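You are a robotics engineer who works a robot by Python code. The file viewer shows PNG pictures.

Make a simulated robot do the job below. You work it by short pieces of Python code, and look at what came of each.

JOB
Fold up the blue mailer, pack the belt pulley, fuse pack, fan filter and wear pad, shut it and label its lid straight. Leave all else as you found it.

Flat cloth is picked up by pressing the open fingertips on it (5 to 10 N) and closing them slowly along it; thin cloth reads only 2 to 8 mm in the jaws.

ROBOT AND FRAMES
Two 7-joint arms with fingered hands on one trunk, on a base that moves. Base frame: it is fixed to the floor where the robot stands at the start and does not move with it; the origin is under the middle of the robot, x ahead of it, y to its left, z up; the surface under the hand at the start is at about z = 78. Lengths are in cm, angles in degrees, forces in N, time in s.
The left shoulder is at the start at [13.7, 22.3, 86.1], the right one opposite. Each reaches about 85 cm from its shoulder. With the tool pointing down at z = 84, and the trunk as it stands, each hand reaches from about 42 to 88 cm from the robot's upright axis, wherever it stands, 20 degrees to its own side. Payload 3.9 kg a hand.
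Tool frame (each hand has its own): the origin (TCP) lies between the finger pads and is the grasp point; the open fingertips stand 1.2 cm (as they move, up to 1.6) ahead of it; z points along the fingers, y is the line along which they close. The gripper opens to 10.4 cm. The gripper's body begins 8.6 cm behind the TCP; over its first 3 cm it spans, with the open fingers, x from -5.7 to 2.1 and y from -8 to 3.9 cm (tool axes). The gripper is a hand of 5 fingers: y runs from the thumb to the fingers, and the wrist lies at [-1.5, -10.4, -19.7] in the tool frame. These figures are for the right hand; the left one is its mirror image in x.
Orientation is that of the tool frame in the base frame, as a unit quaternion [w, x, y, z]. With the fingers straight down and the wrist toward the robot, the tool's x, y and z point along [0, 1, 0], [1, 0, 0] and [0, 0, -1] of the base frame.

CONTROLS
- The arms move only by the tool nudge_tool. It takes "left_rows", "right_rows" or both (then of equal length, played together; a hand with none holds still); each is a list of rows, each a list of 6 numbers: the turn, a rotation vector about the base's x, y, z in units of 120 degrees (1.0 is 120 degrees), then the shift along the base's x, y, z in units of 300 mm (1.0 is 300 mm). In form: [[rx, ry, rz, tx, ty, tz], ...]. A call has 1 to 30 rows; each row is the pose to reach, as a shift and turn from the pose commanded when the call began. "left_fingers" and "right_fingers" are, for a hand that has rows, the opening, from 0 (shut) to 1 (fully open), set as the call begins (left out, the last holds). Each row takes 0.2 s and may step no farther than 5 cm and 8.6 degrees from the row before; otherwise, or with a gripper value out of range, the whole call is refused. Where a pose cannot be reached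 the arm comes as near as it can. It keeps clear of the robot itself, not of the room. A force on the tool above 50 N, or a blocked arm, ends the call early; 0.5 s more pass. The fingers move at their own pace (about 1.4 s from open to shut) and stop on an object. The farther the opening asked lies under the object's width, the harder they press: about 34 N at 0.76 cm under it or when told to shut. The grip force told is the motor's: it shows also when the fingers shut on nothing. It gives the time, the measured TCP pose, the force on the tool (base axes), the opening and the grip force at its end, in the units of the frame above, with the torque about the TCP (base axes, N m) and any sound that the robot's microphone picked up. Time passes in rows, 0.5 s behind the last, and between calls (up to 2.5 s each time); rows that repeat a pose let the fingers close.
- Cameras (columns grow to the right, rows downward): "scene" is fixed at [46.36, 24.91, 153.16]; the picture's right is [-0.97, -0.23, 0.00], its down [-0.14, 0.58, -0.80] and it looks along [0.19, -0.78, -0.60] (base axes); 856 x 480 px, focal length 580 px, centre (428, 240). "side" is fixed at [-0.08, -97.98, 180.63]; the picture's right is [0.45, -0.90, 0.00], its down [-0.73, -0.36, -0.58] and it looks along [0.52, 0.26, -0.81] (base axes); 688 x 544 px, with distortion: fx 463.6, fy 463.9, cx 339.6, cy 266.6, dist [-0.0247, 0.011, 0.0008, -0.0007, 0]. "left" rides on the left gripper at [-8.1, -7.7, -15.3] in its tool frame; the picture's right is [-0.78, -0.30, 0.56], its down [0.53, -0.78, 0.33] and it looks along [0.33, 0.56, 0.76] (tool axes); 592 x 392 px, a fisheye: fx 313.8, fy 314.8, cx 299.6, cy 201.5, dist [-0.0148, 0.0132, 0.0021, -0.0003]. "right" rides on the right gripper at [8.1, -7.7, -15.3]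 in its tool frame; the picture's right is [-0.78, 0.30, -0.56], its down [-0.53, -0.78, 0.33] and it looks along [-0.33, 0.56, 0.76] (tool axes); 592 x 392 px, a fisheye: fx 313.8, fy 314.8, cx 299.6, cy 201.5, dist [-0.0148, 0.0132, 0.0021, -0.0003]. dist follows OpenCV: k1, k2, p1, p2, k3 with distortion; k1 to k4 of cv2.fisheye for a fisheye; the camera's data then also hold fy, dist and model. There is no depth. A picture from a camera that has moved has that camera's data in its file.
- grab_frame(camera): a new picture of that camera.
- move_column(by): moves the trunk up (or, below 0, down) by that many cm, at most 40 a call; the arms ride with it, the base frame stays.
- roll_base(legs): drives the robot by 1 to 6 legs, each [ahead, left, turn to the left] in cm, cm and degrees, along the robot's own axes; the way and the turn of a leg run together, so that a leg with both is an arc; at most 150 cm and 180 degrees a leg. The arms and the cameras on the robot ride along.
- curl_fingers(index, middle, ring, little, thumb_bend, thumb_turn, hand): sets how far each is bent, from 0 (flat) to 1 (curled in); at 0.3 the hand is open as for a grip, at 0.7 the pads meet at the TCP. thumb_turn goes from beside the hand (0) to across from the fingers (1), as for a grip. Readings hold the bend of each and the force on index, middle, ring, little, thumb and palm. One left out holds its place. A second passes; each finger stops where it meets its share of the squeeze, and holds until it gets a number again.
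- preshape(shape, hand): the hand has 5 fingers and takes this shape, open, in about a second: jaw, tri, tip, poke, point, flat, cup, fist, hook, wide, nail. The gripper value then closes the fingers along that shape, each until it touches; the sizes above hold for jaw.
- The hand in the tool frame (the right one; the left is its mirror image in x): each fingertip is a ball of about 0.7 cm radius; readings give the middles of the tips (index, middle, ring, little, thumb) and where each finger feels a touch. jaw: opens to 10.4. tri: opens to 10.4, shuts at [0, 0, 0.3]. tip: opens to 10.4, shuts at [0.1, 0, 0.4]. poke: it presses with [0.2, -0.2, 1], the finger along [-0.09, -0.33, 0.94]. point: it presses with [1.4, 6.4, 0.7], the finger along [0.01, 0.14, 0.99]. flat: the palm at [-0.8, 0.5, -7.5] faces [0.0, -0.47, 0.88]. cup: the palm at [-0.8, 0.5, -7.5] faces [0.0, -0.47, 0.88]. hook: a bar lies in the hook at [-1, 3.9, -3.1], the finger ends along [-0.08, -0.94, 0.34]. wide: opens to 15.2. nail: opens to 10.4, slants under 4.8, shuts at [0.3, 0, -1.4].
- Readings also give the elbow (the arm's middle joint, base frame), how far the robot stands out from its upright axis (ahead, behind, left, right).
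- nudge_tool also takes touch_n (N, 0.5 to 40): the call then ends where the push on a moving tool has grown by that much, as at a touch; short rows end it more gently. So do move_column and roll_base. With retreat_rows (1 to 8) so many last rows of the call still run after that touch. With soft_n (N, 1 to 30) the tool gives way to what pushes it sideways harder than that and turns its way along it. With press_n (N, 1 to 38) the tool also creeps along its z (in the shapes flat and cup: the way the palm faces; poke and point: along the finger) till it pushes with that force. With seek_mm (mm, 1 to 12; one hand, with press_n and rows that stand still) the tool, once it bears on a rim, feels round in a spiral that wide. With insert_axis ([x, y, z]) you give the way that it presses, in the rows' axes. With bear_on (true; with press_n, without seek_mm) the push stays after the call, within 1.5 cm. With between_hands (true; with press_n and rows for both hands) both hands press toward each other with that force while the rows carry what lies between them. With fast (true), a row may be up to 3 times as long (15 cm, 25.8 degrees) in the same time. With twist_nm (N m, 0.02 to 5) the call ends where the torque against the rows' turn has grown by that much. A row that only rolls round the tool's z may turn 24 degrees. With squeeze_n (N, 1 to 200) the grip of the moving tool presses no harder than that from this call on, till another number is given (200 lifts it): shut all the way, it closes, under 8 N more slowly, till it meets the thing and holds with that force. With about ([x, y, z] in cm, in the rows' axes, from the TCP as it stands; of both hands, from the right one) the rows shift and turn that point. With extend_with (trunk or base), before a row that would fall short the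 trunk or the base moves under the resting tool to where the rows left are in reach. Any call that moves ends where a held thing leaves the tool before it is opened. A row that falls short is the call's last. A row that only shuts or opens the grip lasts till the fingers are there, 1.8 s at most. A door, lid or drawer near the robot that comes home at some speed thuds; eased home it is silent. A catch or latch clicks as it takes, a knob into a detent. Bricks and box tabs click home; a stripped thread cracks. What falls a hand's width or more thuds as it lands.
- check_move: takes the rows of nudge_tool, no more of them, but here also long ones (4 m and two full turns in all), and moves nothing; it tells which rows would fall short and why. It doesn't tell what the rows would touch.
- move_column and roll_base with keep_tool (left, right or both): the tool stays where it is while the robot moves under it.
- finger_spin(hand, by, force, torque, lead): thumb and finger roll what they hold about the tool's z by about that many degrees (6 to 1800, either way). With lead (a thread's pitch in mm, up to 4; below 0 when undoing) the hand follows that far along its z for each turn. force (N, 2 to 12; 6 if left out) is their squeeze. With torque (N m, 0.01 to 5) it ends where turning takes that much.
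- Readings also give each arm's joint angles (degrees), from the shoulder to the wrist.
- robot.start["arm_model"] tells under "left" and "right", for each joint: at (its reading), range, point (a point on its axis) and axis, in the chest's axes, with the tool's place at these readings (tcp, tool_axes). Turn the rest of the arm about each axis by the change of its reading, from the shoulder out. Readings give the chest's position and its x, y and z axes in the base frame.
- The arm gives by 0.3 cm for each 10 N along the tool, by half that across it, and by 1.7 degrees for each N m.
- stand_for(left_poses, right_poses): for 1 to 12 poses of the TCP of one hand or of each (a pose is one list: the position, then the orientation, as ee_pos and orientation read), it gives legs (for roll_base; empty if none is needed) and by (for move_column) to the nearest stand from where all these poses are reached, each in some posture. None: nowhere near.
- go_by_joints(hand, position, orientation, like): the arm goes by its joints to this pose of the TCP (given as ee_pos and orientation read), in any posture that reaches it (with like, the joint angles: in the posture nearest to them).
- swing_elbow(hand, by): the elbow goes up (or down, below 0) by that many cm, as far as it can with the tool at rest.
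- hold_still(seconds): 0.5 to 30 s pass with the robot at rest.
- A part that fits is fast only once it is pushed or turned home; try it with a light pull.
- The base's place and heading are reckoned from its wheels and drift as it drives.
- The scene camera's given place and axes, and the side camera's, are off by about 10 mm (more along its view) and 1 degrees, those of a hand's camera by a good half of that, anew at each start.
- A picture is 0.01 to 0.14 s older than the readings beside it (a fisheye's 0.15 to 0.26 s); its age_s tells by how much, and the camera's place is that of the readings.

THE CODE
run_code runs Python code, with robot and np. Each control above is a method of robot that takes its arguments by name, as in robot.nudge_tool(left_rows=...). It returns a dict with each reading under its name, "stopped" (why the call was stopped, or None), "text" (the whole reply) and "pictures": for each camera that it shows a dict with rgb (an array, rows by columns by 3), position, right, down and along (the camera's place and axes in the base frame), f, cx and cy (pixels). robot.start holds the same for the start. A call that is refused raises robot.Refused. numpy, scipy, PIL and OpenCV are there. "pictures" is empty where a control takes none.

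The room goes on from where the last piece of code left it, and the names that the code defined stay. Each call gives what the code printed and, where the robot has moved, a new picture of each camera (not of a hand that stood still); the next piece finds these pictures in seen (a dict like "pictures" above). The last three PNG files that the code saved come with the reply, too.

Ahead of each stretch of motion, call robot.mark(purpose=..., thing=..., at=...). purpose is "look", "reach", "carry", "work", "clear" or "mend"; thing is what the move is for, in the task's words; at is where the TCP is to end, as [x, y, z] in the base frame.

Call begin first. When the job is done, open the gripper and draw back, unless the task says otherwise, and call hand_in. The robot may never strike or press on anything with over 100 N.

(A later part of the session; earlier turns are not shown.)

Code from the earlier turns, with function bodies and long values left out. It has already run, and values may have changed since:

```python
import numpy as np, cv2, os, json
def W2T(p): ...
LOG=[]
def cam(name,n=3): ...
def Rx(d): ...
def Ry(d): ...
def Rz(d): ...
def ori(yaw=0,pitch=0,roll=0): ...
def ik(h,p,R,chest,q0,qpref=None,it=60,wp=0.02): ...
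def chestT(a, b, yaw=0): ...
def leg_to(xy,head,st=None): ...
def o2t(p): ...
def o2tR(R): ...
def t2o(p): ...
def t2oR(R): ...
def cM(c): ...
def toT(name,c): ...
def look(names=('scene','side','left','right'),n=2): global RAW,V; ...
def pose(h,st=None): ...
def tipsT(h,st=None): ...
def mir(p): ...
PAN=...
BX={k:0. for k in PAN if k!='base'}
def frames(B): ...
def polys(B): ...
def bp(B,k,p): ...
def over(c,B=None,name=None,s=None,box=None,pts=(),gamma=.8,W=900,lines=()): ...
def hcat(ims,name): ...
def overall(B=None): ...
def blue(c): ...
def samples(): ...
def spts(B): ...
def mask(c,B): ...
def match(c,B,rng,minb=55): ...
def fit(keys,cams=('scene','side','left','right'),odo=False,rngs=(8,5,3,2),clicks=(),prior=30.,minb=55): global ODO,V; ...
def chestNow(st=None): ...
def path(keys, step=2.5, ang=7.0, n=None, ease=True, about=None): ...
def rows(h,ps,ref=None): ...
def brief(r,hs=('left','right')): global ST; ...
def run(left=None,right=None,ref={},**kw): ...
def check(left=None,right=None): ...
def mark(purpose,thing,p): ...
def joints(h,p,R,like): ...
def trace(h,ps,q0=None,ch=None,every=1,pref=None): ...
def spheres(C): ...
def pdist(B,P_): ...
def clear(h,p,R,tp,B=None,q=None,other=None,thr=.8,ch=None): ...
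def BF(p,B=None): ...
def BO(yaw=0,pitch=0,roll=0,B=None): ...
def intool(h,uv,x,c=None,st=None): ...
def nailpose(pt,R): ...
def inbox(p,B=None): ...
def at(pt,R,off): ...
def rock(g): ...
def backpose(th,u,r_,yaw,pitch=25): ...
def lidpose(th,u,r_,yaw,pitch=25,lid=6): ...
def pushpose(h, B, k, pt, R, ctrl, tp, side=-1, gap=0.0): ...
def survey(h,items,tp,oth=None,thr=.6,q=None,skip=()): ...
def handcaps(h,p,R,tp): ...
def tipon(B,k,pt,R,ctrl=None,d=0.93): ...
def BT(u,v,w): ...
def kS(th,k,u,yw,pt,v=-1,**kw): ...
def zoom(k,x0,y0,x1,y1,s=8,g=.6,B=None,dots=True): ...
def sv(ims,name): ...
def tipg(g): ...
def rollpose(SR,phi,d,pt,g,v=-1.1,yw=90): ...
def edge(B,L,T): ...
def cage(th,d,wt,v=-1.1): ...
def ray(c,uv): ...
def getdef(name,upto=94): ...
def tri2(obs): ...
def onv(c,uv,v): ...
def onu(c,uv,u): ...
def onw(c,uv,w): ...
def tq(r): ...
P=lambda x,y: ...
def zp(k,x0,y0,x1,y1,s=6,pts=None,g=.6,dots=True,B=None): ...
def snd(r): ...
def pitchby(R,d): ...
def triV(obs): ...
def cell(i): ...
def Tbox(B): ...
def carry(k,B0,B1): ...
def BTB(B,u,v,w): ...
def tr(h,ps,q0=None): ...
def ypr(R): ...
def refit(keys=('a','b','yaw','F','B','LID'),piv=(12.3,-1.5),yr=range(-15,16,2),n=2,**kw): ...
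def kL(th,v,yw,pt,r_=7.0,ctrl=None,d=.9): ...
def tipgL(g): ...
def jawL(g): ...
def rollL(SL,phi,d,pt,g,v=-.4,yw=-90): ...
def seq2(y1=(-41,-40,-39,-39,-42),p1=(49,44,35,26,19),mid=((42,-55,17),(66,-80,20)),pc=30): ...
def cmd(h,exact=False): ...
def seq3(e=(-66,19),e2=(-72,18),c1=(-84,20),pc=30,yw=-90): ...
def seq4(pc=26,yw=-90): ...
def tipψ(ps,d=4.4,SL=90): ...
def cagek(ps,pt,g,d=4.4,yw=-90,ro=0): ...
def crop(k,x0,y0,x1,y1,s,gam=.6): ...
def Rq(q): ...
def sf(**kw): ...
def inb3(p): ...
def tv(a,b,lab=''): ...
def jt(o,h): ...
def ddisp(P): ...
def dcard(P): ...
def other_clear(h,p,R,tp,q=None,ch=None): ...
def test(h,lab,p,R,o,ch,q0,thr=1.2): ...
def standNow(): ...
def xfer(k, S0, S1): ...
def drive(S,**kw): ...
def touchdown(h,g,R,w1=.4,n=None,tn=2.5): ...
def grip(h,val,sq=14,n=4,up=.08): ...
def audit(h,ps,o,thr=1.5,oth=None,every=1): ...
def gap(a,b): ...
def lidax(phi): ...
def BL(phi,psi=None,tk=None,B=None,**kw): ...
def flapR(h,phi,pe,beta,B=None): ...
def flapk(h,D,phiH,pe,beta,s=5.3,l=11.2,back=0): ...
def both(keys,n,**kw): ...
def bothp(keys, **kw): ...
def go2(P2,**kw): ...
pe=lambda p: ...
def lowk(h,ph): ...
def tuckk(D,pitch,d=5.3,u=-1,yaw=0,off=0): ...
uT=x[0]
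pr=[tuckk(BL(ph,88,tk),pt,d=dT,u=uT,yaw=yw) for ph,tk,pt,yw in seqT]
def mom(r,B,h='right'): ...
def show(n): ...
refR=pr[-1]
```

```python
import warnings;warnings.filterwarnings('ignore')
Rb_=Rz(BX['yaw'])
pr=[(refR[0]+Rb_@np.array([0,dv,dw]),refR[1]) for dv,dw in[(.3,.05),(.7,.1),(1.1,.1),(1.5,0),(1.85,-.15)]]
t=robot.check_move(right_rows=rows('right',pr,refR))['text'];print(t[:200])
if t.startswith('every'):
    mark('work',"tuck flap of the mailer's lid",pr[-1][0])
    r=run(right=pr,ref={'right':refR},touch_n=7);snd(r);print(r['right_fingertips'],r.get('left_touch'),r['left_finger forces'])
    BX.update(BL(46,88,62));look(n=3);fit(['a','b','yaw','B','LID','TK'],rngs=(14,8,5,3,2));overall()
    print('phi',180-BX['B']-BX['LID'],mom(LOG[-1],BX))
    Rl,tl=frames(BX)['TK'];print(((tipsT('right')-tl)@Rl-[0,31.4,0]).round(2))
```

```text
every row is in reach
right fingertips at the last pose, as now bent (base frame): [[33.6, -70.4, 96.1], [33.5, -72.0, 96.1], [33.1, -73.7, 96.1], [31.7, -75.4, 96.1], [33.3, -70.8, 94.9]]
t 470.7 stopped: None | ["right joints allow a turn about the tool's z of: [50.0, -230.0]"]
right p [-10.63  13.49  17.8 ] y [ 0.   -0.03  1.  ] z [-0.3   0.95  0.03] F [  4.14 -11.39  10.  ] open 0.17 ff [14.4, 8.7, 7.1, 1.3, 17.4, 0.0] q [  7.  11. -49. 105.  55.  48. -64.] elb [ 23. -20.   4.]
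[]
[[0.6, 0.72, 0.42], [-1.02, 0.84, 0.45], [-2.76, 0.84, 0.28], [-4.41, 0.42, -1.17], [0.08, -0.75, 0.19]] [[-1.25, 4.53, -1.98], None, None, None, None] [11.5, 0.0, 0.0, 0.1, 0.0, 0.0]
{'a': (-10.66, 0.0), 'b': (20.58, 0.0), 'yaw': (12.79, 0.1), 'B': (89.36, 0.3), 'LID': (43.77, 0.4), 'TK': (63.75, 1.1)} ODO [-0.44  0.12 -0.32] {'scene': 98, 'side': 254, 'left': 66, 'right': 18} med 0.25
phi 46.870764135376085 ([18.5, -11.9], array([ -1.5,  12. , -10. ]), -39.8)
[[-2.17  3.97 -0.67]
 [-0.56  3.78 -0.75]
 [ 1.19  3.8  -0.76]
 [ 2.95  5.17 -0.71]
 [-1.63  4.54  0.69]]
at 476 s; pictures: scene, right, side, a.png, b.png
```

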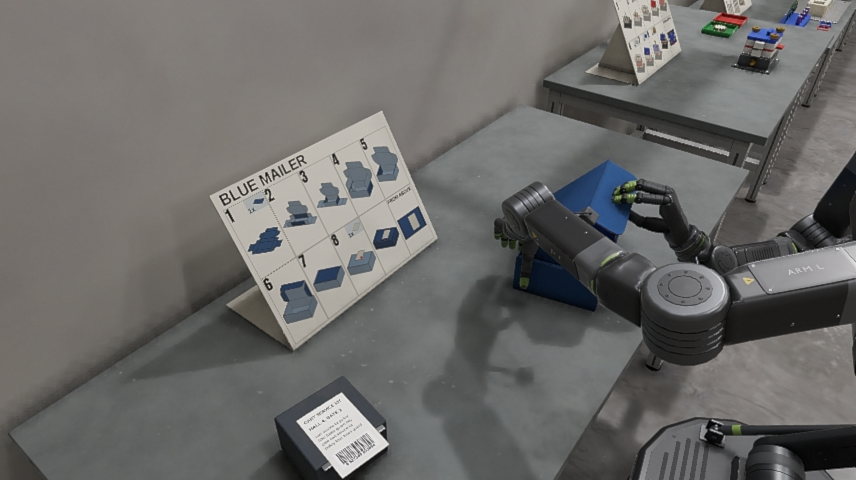

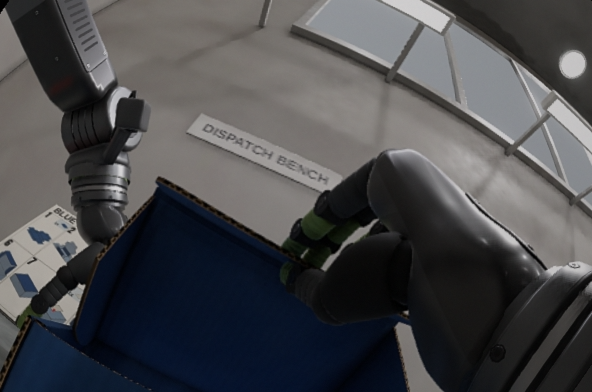

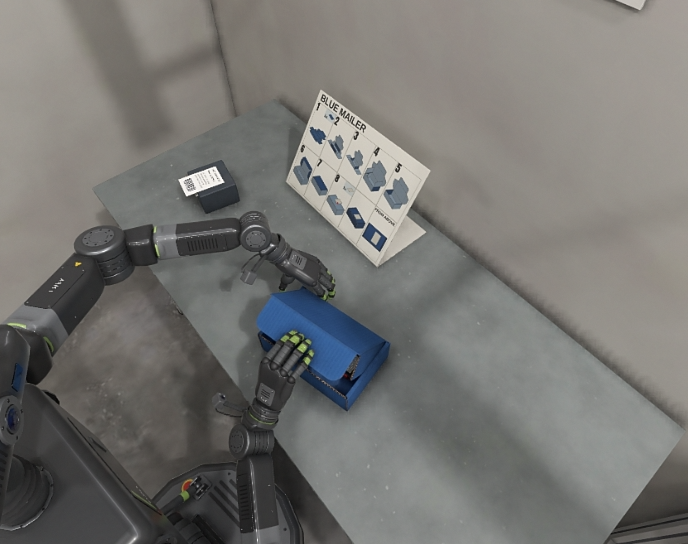

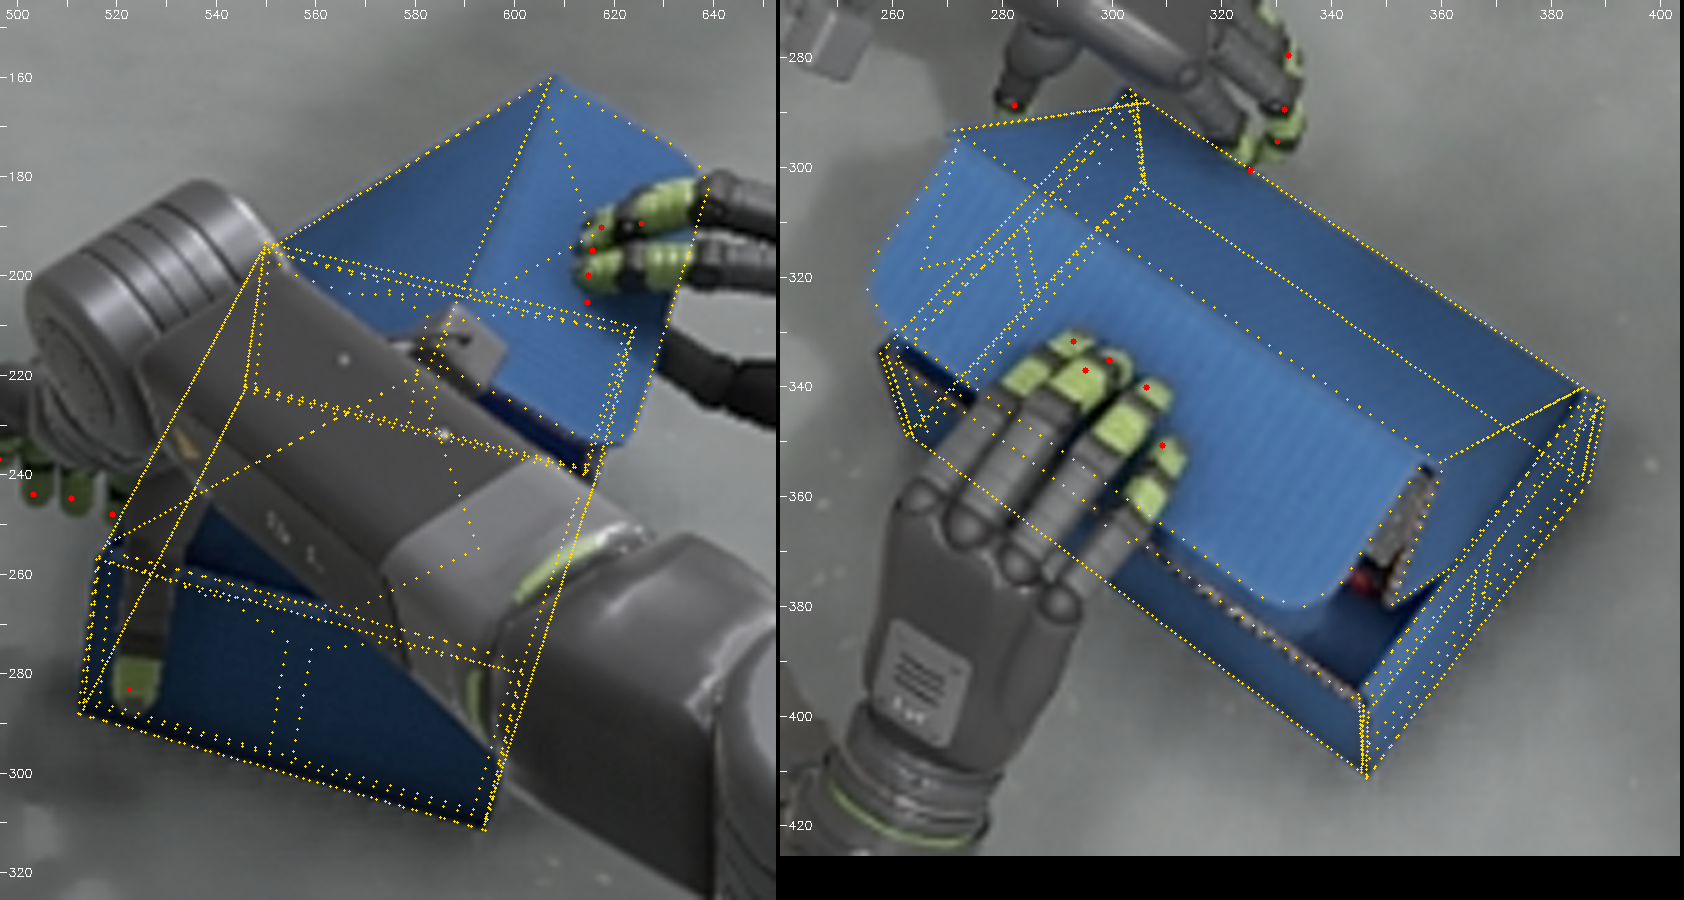

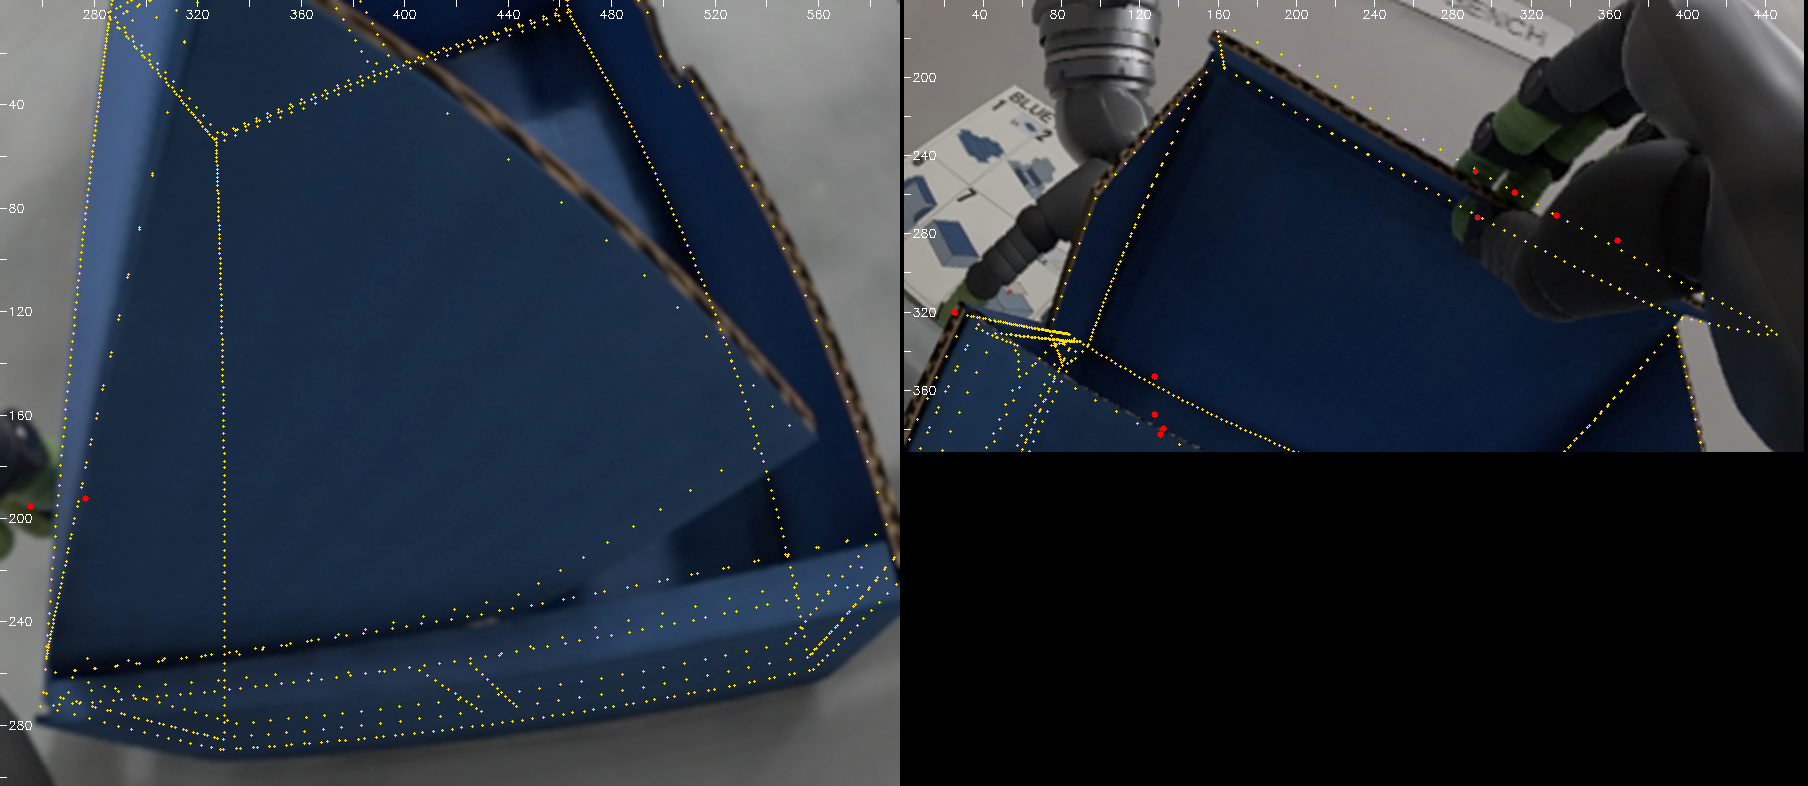

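```python
refR=pr[-1]
p,R=pose('right');print([None if t is None else ((p+R@np.array(t)-tl)@Rl-[0,31.4,0]).round(2) for t in ST['right_touch']])
print(ST['right_touch'],ST['right_bend'],ST['right_moment'],ST['right_wrist_force'])
print(inbox(refR[0]).round(2),inbox(p).round(2),inbox(tipsT('right')).round(2))
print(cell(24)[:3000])
print({k:v for k,v in PAN.items() if k in('DL','DR','TK','LID','F')})
```

```text
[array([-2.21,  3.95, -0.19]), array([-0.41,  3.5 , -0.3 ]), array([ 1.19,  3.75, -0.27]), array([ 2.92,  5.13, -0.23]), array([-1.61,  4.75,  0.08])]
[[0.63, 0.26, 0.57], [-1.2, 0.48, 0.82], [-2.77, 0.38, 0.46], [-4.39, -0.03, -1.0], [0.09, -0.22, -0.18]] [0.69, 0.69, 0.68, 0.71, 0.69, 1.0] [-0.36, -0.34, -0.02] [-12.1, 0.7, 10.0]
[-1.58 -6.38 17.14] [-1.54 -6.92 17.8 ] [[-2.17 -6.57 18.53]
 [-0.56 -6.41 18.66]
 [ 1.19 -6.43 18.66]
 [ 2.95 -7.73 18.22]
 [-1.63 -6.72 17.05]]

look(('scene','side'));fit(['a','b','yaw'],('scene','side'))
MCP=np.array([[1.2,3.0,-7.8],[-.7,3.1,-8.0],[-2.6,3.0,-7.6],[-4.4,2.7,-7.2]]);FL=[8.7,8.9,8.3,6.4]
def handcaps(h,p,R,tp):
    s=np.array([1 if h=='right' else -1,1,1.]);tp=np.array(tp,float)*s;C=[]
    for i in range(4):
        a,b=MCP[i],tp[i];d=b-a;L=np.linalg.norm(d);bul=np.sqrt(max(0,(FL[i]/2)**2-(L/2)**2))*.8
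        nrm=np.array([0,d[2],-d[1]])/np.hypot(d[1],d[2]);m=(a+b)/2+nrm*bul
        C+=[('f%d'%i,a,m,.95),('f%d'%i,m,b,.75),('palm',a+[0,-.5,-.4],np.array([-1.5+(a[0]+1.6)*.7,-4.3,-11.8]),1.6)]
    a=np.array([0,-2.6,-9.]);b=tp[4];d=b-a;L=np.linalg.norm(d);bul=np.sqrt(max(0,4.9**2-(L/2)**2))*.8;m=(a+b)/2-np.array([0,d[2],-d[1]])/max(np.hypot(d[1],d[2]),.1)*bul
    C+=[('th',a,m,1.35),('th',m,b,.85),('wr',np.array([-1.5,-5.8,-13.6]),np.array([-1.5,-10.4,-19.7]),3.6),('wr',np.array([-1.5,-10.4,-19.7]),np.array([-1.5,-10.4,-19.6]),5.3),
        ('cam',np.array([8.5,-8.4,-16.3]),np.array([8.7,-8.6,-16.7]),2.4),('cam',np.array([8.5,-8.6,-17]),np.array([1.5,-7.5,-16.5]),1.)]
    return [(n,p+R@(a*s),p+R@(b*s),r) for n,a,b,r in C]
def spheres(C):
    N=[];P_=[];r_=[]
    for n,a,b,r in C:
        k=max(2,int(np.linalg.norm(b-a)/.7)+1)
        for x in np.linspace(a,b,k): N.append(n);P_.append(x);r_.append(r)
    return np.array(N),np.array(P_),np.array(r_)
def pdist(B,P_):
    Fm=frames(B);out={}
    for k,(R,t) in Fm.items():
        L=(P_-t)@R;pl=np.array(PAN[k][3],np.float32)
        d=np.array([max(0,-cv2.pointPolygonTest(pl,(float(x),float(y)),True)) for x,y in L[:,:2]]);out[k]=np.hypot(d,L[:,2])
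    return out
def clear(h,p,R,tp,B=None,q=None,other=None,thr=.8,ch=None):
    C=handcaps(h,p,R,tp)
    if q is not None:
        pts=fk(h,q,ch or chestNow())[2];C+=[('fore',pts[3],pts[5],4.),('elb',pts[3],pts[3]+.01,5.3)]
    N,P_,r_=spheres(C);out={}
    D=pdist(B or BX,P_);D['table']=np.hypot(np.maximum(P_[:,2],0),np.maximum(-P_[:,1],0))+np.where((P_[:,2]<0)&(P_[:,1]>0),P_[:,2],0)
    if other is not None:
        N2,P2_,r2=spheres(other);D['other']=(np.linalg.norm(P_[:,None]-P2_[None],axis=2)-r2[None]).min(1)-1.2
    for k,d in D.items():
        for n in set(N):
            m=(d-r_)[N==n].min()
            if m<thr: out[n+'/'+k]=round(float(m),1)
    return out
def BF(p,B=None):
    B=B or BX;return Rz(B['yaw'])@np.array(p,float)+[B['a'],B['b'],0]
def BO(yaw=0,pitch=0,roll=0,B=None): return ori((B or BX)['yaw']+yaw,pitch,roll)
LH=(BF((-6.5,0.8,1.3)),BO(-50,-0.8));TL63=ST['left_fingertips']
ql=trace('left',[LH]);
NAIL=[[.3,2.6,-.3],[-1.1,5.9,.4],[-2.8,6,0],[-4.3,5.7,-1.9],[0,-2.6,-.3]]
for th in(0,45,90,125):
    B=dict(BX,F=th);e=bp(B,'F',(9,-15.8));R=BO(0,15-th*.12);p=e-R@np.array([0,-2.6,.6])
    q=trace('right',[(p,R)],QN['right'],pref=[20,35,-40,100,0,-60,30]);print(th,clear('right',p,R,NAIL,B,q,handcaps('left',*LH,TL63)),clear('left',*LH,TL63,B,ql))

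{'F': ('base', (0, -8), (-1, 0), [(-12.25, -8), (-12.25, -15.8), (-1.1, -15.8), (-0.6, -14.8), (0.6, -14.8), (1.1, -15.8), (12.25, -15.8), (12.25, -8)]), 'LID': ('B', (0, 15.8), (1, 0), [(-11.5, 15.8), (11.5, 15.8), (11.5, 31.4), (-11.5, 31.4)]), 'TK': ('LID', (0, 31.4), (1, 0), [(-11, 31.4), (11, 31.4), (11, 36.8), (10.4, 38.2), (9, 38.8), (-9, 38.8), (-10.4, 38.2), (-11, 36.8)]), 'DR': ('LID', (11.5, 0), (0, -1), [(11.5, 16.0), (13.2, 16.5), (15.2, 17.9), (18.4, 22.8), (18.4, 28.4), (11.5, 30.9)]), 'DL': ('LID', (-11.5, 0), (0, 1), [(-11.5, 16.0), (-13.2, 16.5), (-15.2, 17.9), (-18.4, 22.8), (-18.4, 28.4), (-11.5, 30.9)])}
at 476 s; pictures: none, as the robot has not moved
```

```python
S=set()
for L in LOG:
    for h in('left','right'):
        if h+'_bend' in L:
            b=L[h+'_bend'];t=np.array(L[h+'_fingertips'][4])*([1,1,1] if h=='right' else [-1,1,1])
            S.add((L[h+'_shape'],round(b[5],1),round(b[4]*10)/10,tuple(np.round(t))))
for s in sorted(S): print(s[:3],[float(x) for x in s[3]])
p,R=pose('left');print(inbox(p+R@np.array(ST['left_touch'][0])),inbox(tipsT('left')).round(1))
```

```text
('fingers', 0.2, 0.3) [4.0, 5.0, -5.0]
('fingers', 0.2, 0.3) [4.0, 6.0, -5.0]
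('fingers', 0.2, 0.7) [4.0, 6.0, -5.0]
('fingers', 0.3, 0.3) [4.0, 6.0, -5.0]
('fingers', 0.8, 0.4) [4.0, -6.0, -1.0]
('fingers', 0.8, 0.4) [4.0, -4.0, -0.0]
('fingers', 0.8, 0.4) [5.0, -6.0, -1.0]
('fingers', 0.9, 0.4) [2.0, -4.0, 0.0]
('fingers', 0.9, 0.4) [3.0, -4.0, 0.0]
('fingers', 0.9, 0.6) [1.0, -3.0, 1.0]
('fingers', 0.9, 1.0) [2.0, 3.0, -3.0]
('fingers', 1.0, 0.0) [0.0, -7.0, -1.0]
('fingers', 1.0, 0.1) [-1.0, -7.0, -1.0]
('fingers', 1.0, 0.2) [-2.0, -6.0, -1.0]
('fingers', 1.0, 0.2) [-0.0, -7.0, -0.0]
('fingers', 1.0, 0.3) [-0.0, -7.0, -0.0]
('fingers', 1.0, 0.4) [0.0, -6.0, -0.0]
('fingers', 1.0, 0.4) [2.0, -6.0, -0.0]
('fingers', 1.0, 0.5) [-1.0, -3.0, -0.0]
('fingers', 1.0, 0.5) [0.0, -4.0, 0.0]
('fingers', 1.0, 0.6) [0.0, -3.0, 0.0]
('fingers', 1.0, 0.6) [0.0, -3.0, 1.0]
('fingers', 1.0, 0.6) [0.0, -2.0, 0.0]
('fingers', 1.0, 0.6) [-0.0, -1.0, 0.0]
('fingers', 1.0, 0.6) [1.0, -3.0, 1.0]
('fingers', 1.0, 0.7) [-0.0, -2.0, 0.0]
('fingers', 1.0, 0.7) [0.0, -2.0, 1.0]
('fingers', 1.0, 0.7) [-0.0, -1.0, 0.0]
('fingers', 1.0, 0.7) [0.0, -1.0, 1.0]
('fingers', 1.0, 0.7) [1.0, -2.0, 0.0]
('fingers', 1.0, 0.7) [1.0, -1.0, 0.0]
('flat', 0.0, 0.3) [4.0, 6.0, -5.0]
('flat', 0.0, 0.7) [4.0, 6.0, -5.0]
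('flat', 0.1, 0.3) [5.0, 5.0, -5.0]
('jaw', 0.9, 0.3) [1.0, -5.0, 0.0]
('jaw', 1.0, 0.1) [-0.0, -6.0, 0.0]
('jaw', 1.0, 0.3) [0.0, -6.0, 0.0]
('jaw', 1.0, 0.3) [0.0, -5.0, 0.0]
('jaw', 1.0, 0.4) [0.0, -6.0, 0.0]
('jaw', 1.0, 0.4) [0.0, -5.0, 0.0]
('jaw', 1.0, 0.4) [0.0, -4.0, 0.0]
('jaw', 1.0, 0.5) [-0.0, -4.0, 0.0]
('jaw', 1.0, 0.5) [0.0, -3.0, 0.0]
('jaw', 1.0, 0.6) [-0.0, -3.0, 0.0]
('jaw', 1.0, 0.6) [0.0, -2.0, 0.0]
('jaw', 1.0, 0.6) [0.0, -1.0, 0.0]
('jaw', 1.0, 0.7) [-0.0, -1.0, 0.0]
('jaw', 1.0, 0.7) [-0.0, -0.0, 0.0]
('nail', 1.0, 0.3) [0.0, -6.0, 0.0]
('nail', 1.0, 0.4) [0.0, -3.0, -2.0]
('nail', 1.0, 0.5) [0.0, -3.0, -2.0]
('point', 0.6, 1.0) [2.0, 3.0, -3.0]
('point', 0.9, 1.0) [2.0, 3.0, -3.0]
('wide', 1.0, 0.0) [-0.0, -9.0, -2.0]
('wide', 1.0, 0.0) [-0.0, -8.0, -2.0]
('wide', 1.0, 0.0) [0.0, -8.0, -1.0]
('wide', 1.0, 0.0) [-0.0, -7.0, -0.0]
('wide', 1.0, 0.1) [-0.0, -7.0, -0.0]
('wide', 1.0, 0.4) [-0.0, -5.0, 0.0]
[-6.95  8.1   7.87] [[ -6.6   9.1   5.5]
 [ -6.5  10.9   5.6]
 [ -7.2  12.3   5.9]
 [ -8.1  13.7   7.8]
 [-17.1   5.2   5.7]]
at 476 s; pictures: none, as the robot has not moved
```

```python
Rb_=Rz(BX['yaw'])
pr=[(refR[0]+Rb_@np.array([0,dv,dw]),refR[1]) for dv,dw in[(.15,-.25),(.35,-.65),(.5,-1.05)]]
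t=robot.check_move(right_rows=rows('right',pr,refR))['text'];print(t[:200])
def tkstate():
    Rl,tl=frames(BX)['TK'];p,R=pose('right')
    print('phi',round(180-BX['B']-BX['LID'],1),'tk',round(BX['TK'],1),mom(LOG[-1],BX),'tip',inbox(bp(BX,'TK',(0,38.8))).round(2),'tcp',inbox(p).round(2))
    print(((tipsT('right')-tl)@Rl-[0,31.4,0]).round(2).tolist())
    print([None if t is None else ((p+R@np.array(t)-tl)@Rl-[0,31.4,0]).round(2).tolist() for t in ST.get('right_touch') or []])
if t.startswith('every'):
    r=run(right=pr,ref={'right':refR},touch_n=7);snd(r);print(r['right_fingertips'],r.get('left_touch'),r['left_finger forces']);refR=pr[-1]
    BX.update(BL(47,88,80));look(n=3);fit(['a','b','yaw','B','LID','TK'],rngs=(14,8,5,3,2));overall();tkstate()
```

```text
every row is in reach
right fingertips at the last pose, as now bent (base frame): [[34.1, -70.5, 95.0], [34.0, -72.1, 95.2], [33.6, -73.8, 95.1], [32.2, -75.4, 94.7], [33.9, -70.9, 93.7]]
t 479.2 stopped: stopped in row 3 (right hand): the force on the tool changed by as much as was asked; the commanded pose now lies on the row's line, as far along as the tool got | ["right joints allow a turn about the tool's z of: [50.0, -230.0]", "stopped in row 3 (right hand): the force on the tool changed by as much as was asked; the commanded pose now lies on the row's line, as far along as the tool got"]
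right p [-10.4   13.56  17.75] y [ 0.   -0.05  1.  ] z [-0.3   0.95  0.05] F [ 1.78 -5.66  5.2 ] open 0.09 ff [11.9, 6.1, 3.5, 1.2, 14.8, 0.0] q [  8.  11. -49. 104.  54.  49. -62.] elb [ 23. -20.   4.]
["stopped in row 3 (right hand): the force on the tool changed by as much as was asked; the commanded pose now lies on the row's line, as far along as the tool got"]
[[0.6, 0.72, 0.42], [-1.07, 0.75, 0.5], [-2.79, 0.71, 0.24], [-4.46, 0.37, -1.24], [0.08, -0.75, 0.19]] [[-1.33, 4.38, -1.89], None, None, None, None] [5.0, 0.1, 0.0, 0.0, 0.0, 0.0]
{'a': (-10.7, 0.0), 'b': (20.7, 0.0), 'yaw': (13.0, 0.1), 'B': (88.86, 0.3), 'LID': (44.92, 0.4), 'TK': (62.33, 1.2)} ODO [-0.44  0.12 -0.32] {'scene': 95, 'side': 258, 'left': 61, 'right': 18} med 0.36
phi 46.2 tk 62.3 ([9.7, -0.8], array([-0.4,  5.9, -5.2]), -20.0) tip [-0.   -9.75 16.86] tcp [-1.31 -7.02 17.75]
[[-1.95, 4.02, -0.71], [-0.29, 3.8, -0.71], [1.44, 3.92, -0.71], [3.23, 5.3, -0.69], [-1.4, 4.53, 0.67]]
[[-1.92, 3.9, -0.27], [-0.25, 3.69, -0.33], [1.53, 3.91, -0.27], [3.09, 5.18, -0.09], [-1.37, 4.65, 0.11]]
at 484 s; pictures: scene, right, side, a.png, b.png
```

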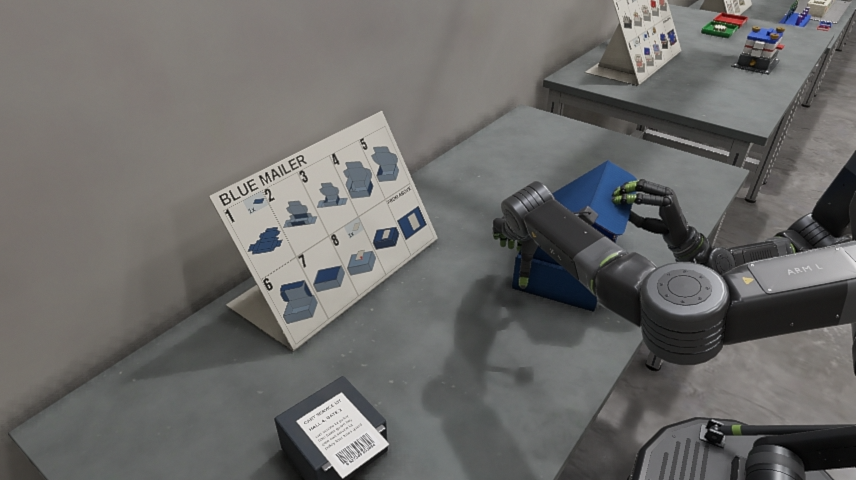

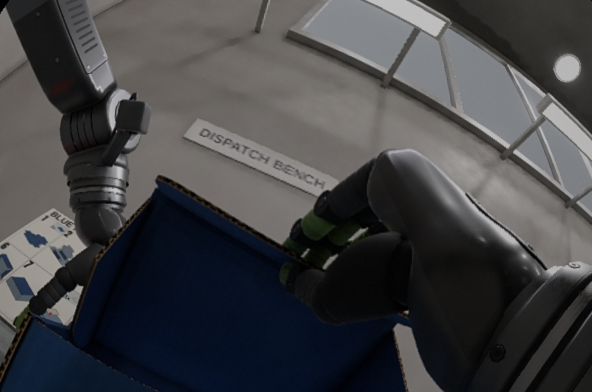

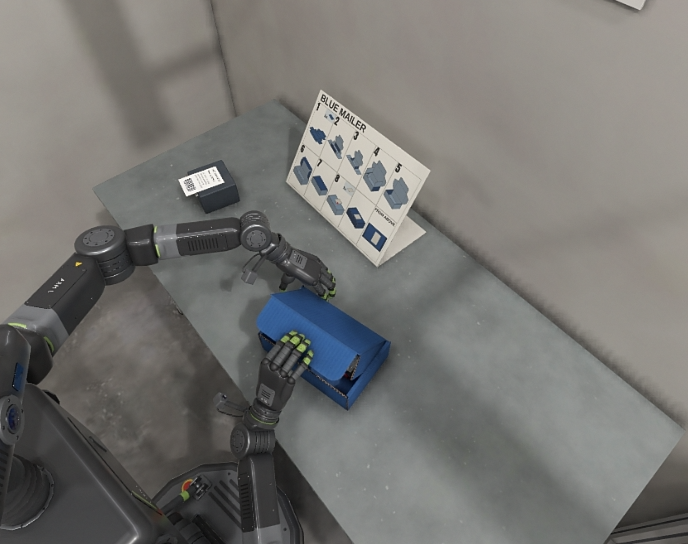

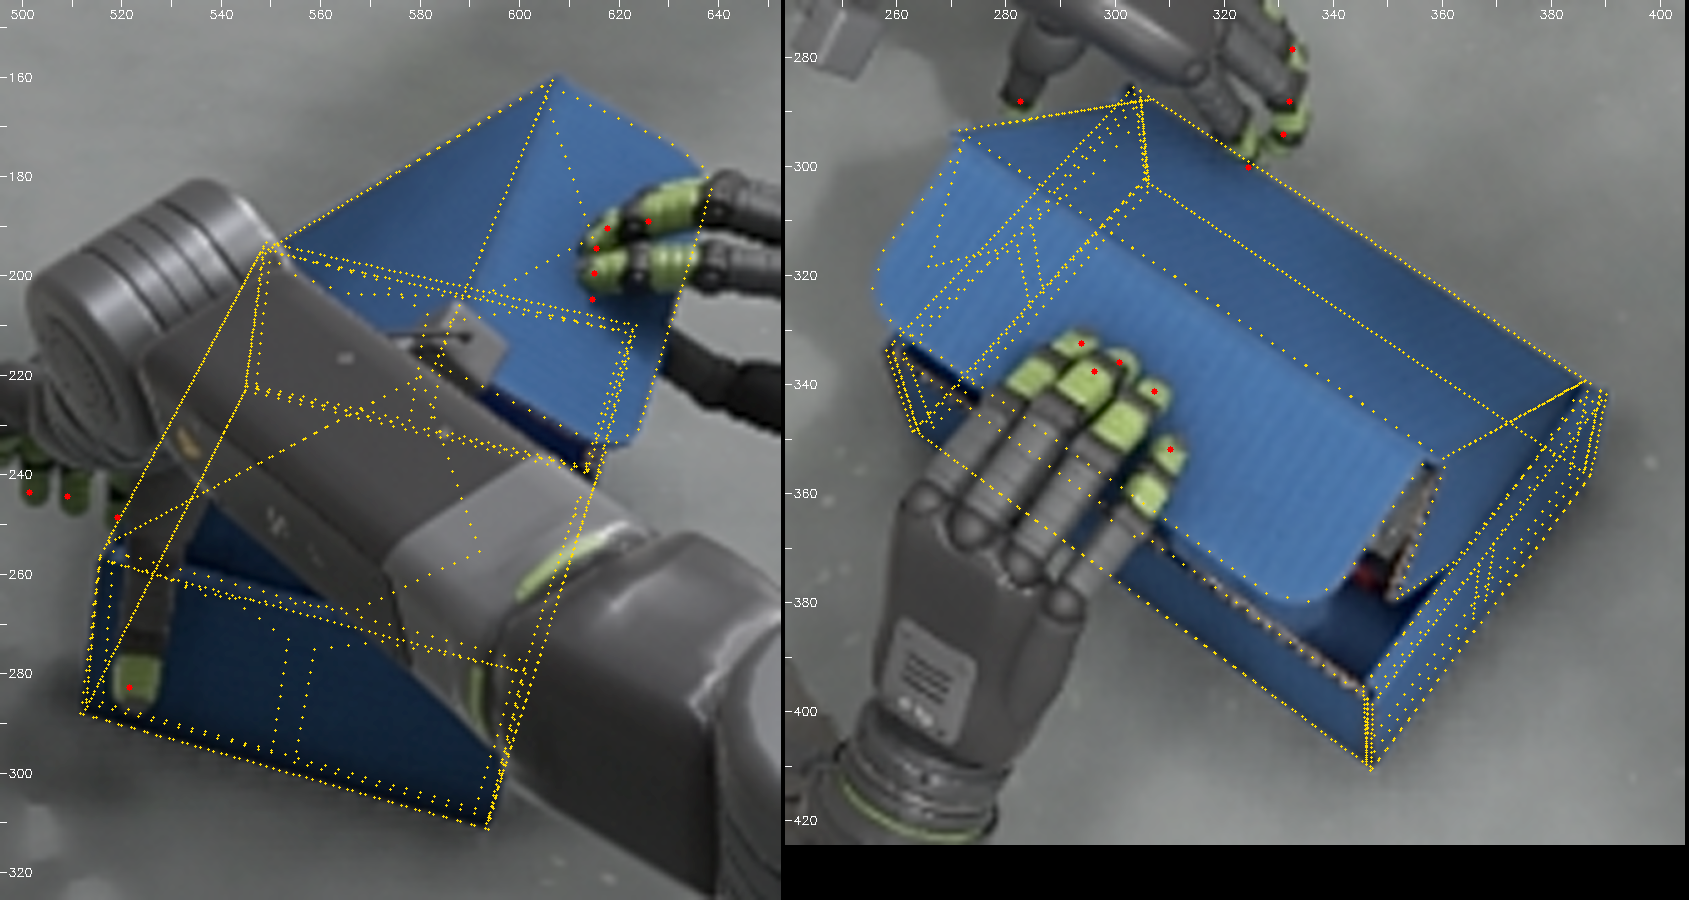

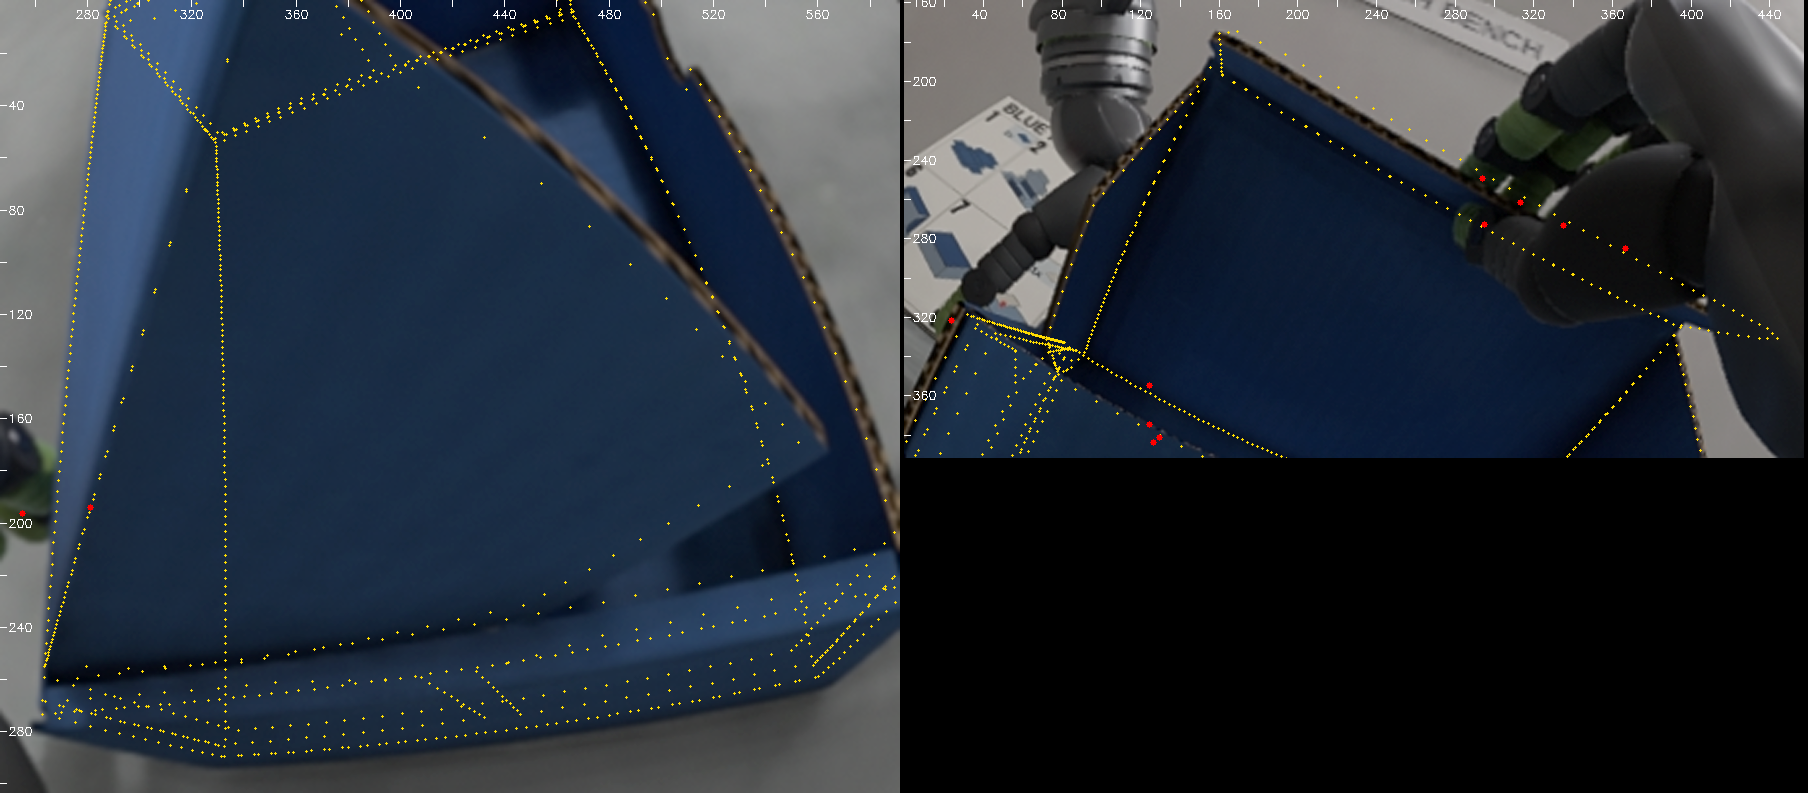

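```python
r=robot.curl_fingers(hand='right',thumb_bend=0.2,thumb_turn=0.75);brief(r);print(r['right_fingertips'],r['right_bend'])
look(n=3);fit(['a','b','yaw','B','LID','TK'],rngs=(14,8,5,3,2));overall();tkstate()
```

```text
t 487.6 stopped: None | []
left p [-23.74  25.56   5.82] y [0.81 0.58 0.01] z [ 0.01  0.   -1.  ] F [-0.12  3.32  1.5 ] open 9.46 ff [3.5, 0.0, 0.0, 0.1, 0.0, 0.0] q [ 76.  32. -80.  71.  96. -53. -33.] elb [-46.  -7.  28.]
right p [-10.59  13.72  17.57] y [ 0.   -0.04  1.  ] z [-0.3   0.95  0.04] F [ 0.6  -3.66  2.9 ] open 6.1 ff [1.8, 1.8, 0.7, 0.4, 0.1, 0.0] q [  8.  11. -49. 104.  54.  49. -62.] elb [ 23. -20.   4.]
[[0.72, 0.95, 0.48], [-1.1, 0.93, 0.48], [-2.79, 0.87, 0.24], [-4.42, 0.3, -1.16], [2.17, -6.55, -0.21]] [0.67, 0.68, 0.68, 0.71, 0.35, 0.8]
{'a': (-10.69, 0.0), 'b': (20.72, 0.0), 'yaw': (12.98, 0.1), 'B': (88.53, 0.3), 'LID': (45.32, 0.4), 'TK': (65.29, 1.1)} ODO [-0.44  0.12 -0.32] {'scene': 96, 'side': 259, 'left': 57, 'right': 19} med 0.31
phi 46.2 tk 65.3 ([18.6, 9.0], array([-0.5,  4.6, -3.9]), -3.8) tip [-0.   -9.6  16.47] tcp [-1.47 -6.84 17.57]
[[-2.23, 3.76, -0.92], [-0.42, 3.62, -0.87], [1.28, 3.74, -0.85], [3.02, 5.12, -0.68], [-3.59, 6.67, 6.05]]
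[[-2.26, 3.69, -0.19], [-0.41, 3.54, -0.27], [1.19, 3.67, -0.3], [3.12, 5.11, -0.15], None]
at 493 s; pictures: scene, right, side, a.png, b.png
```

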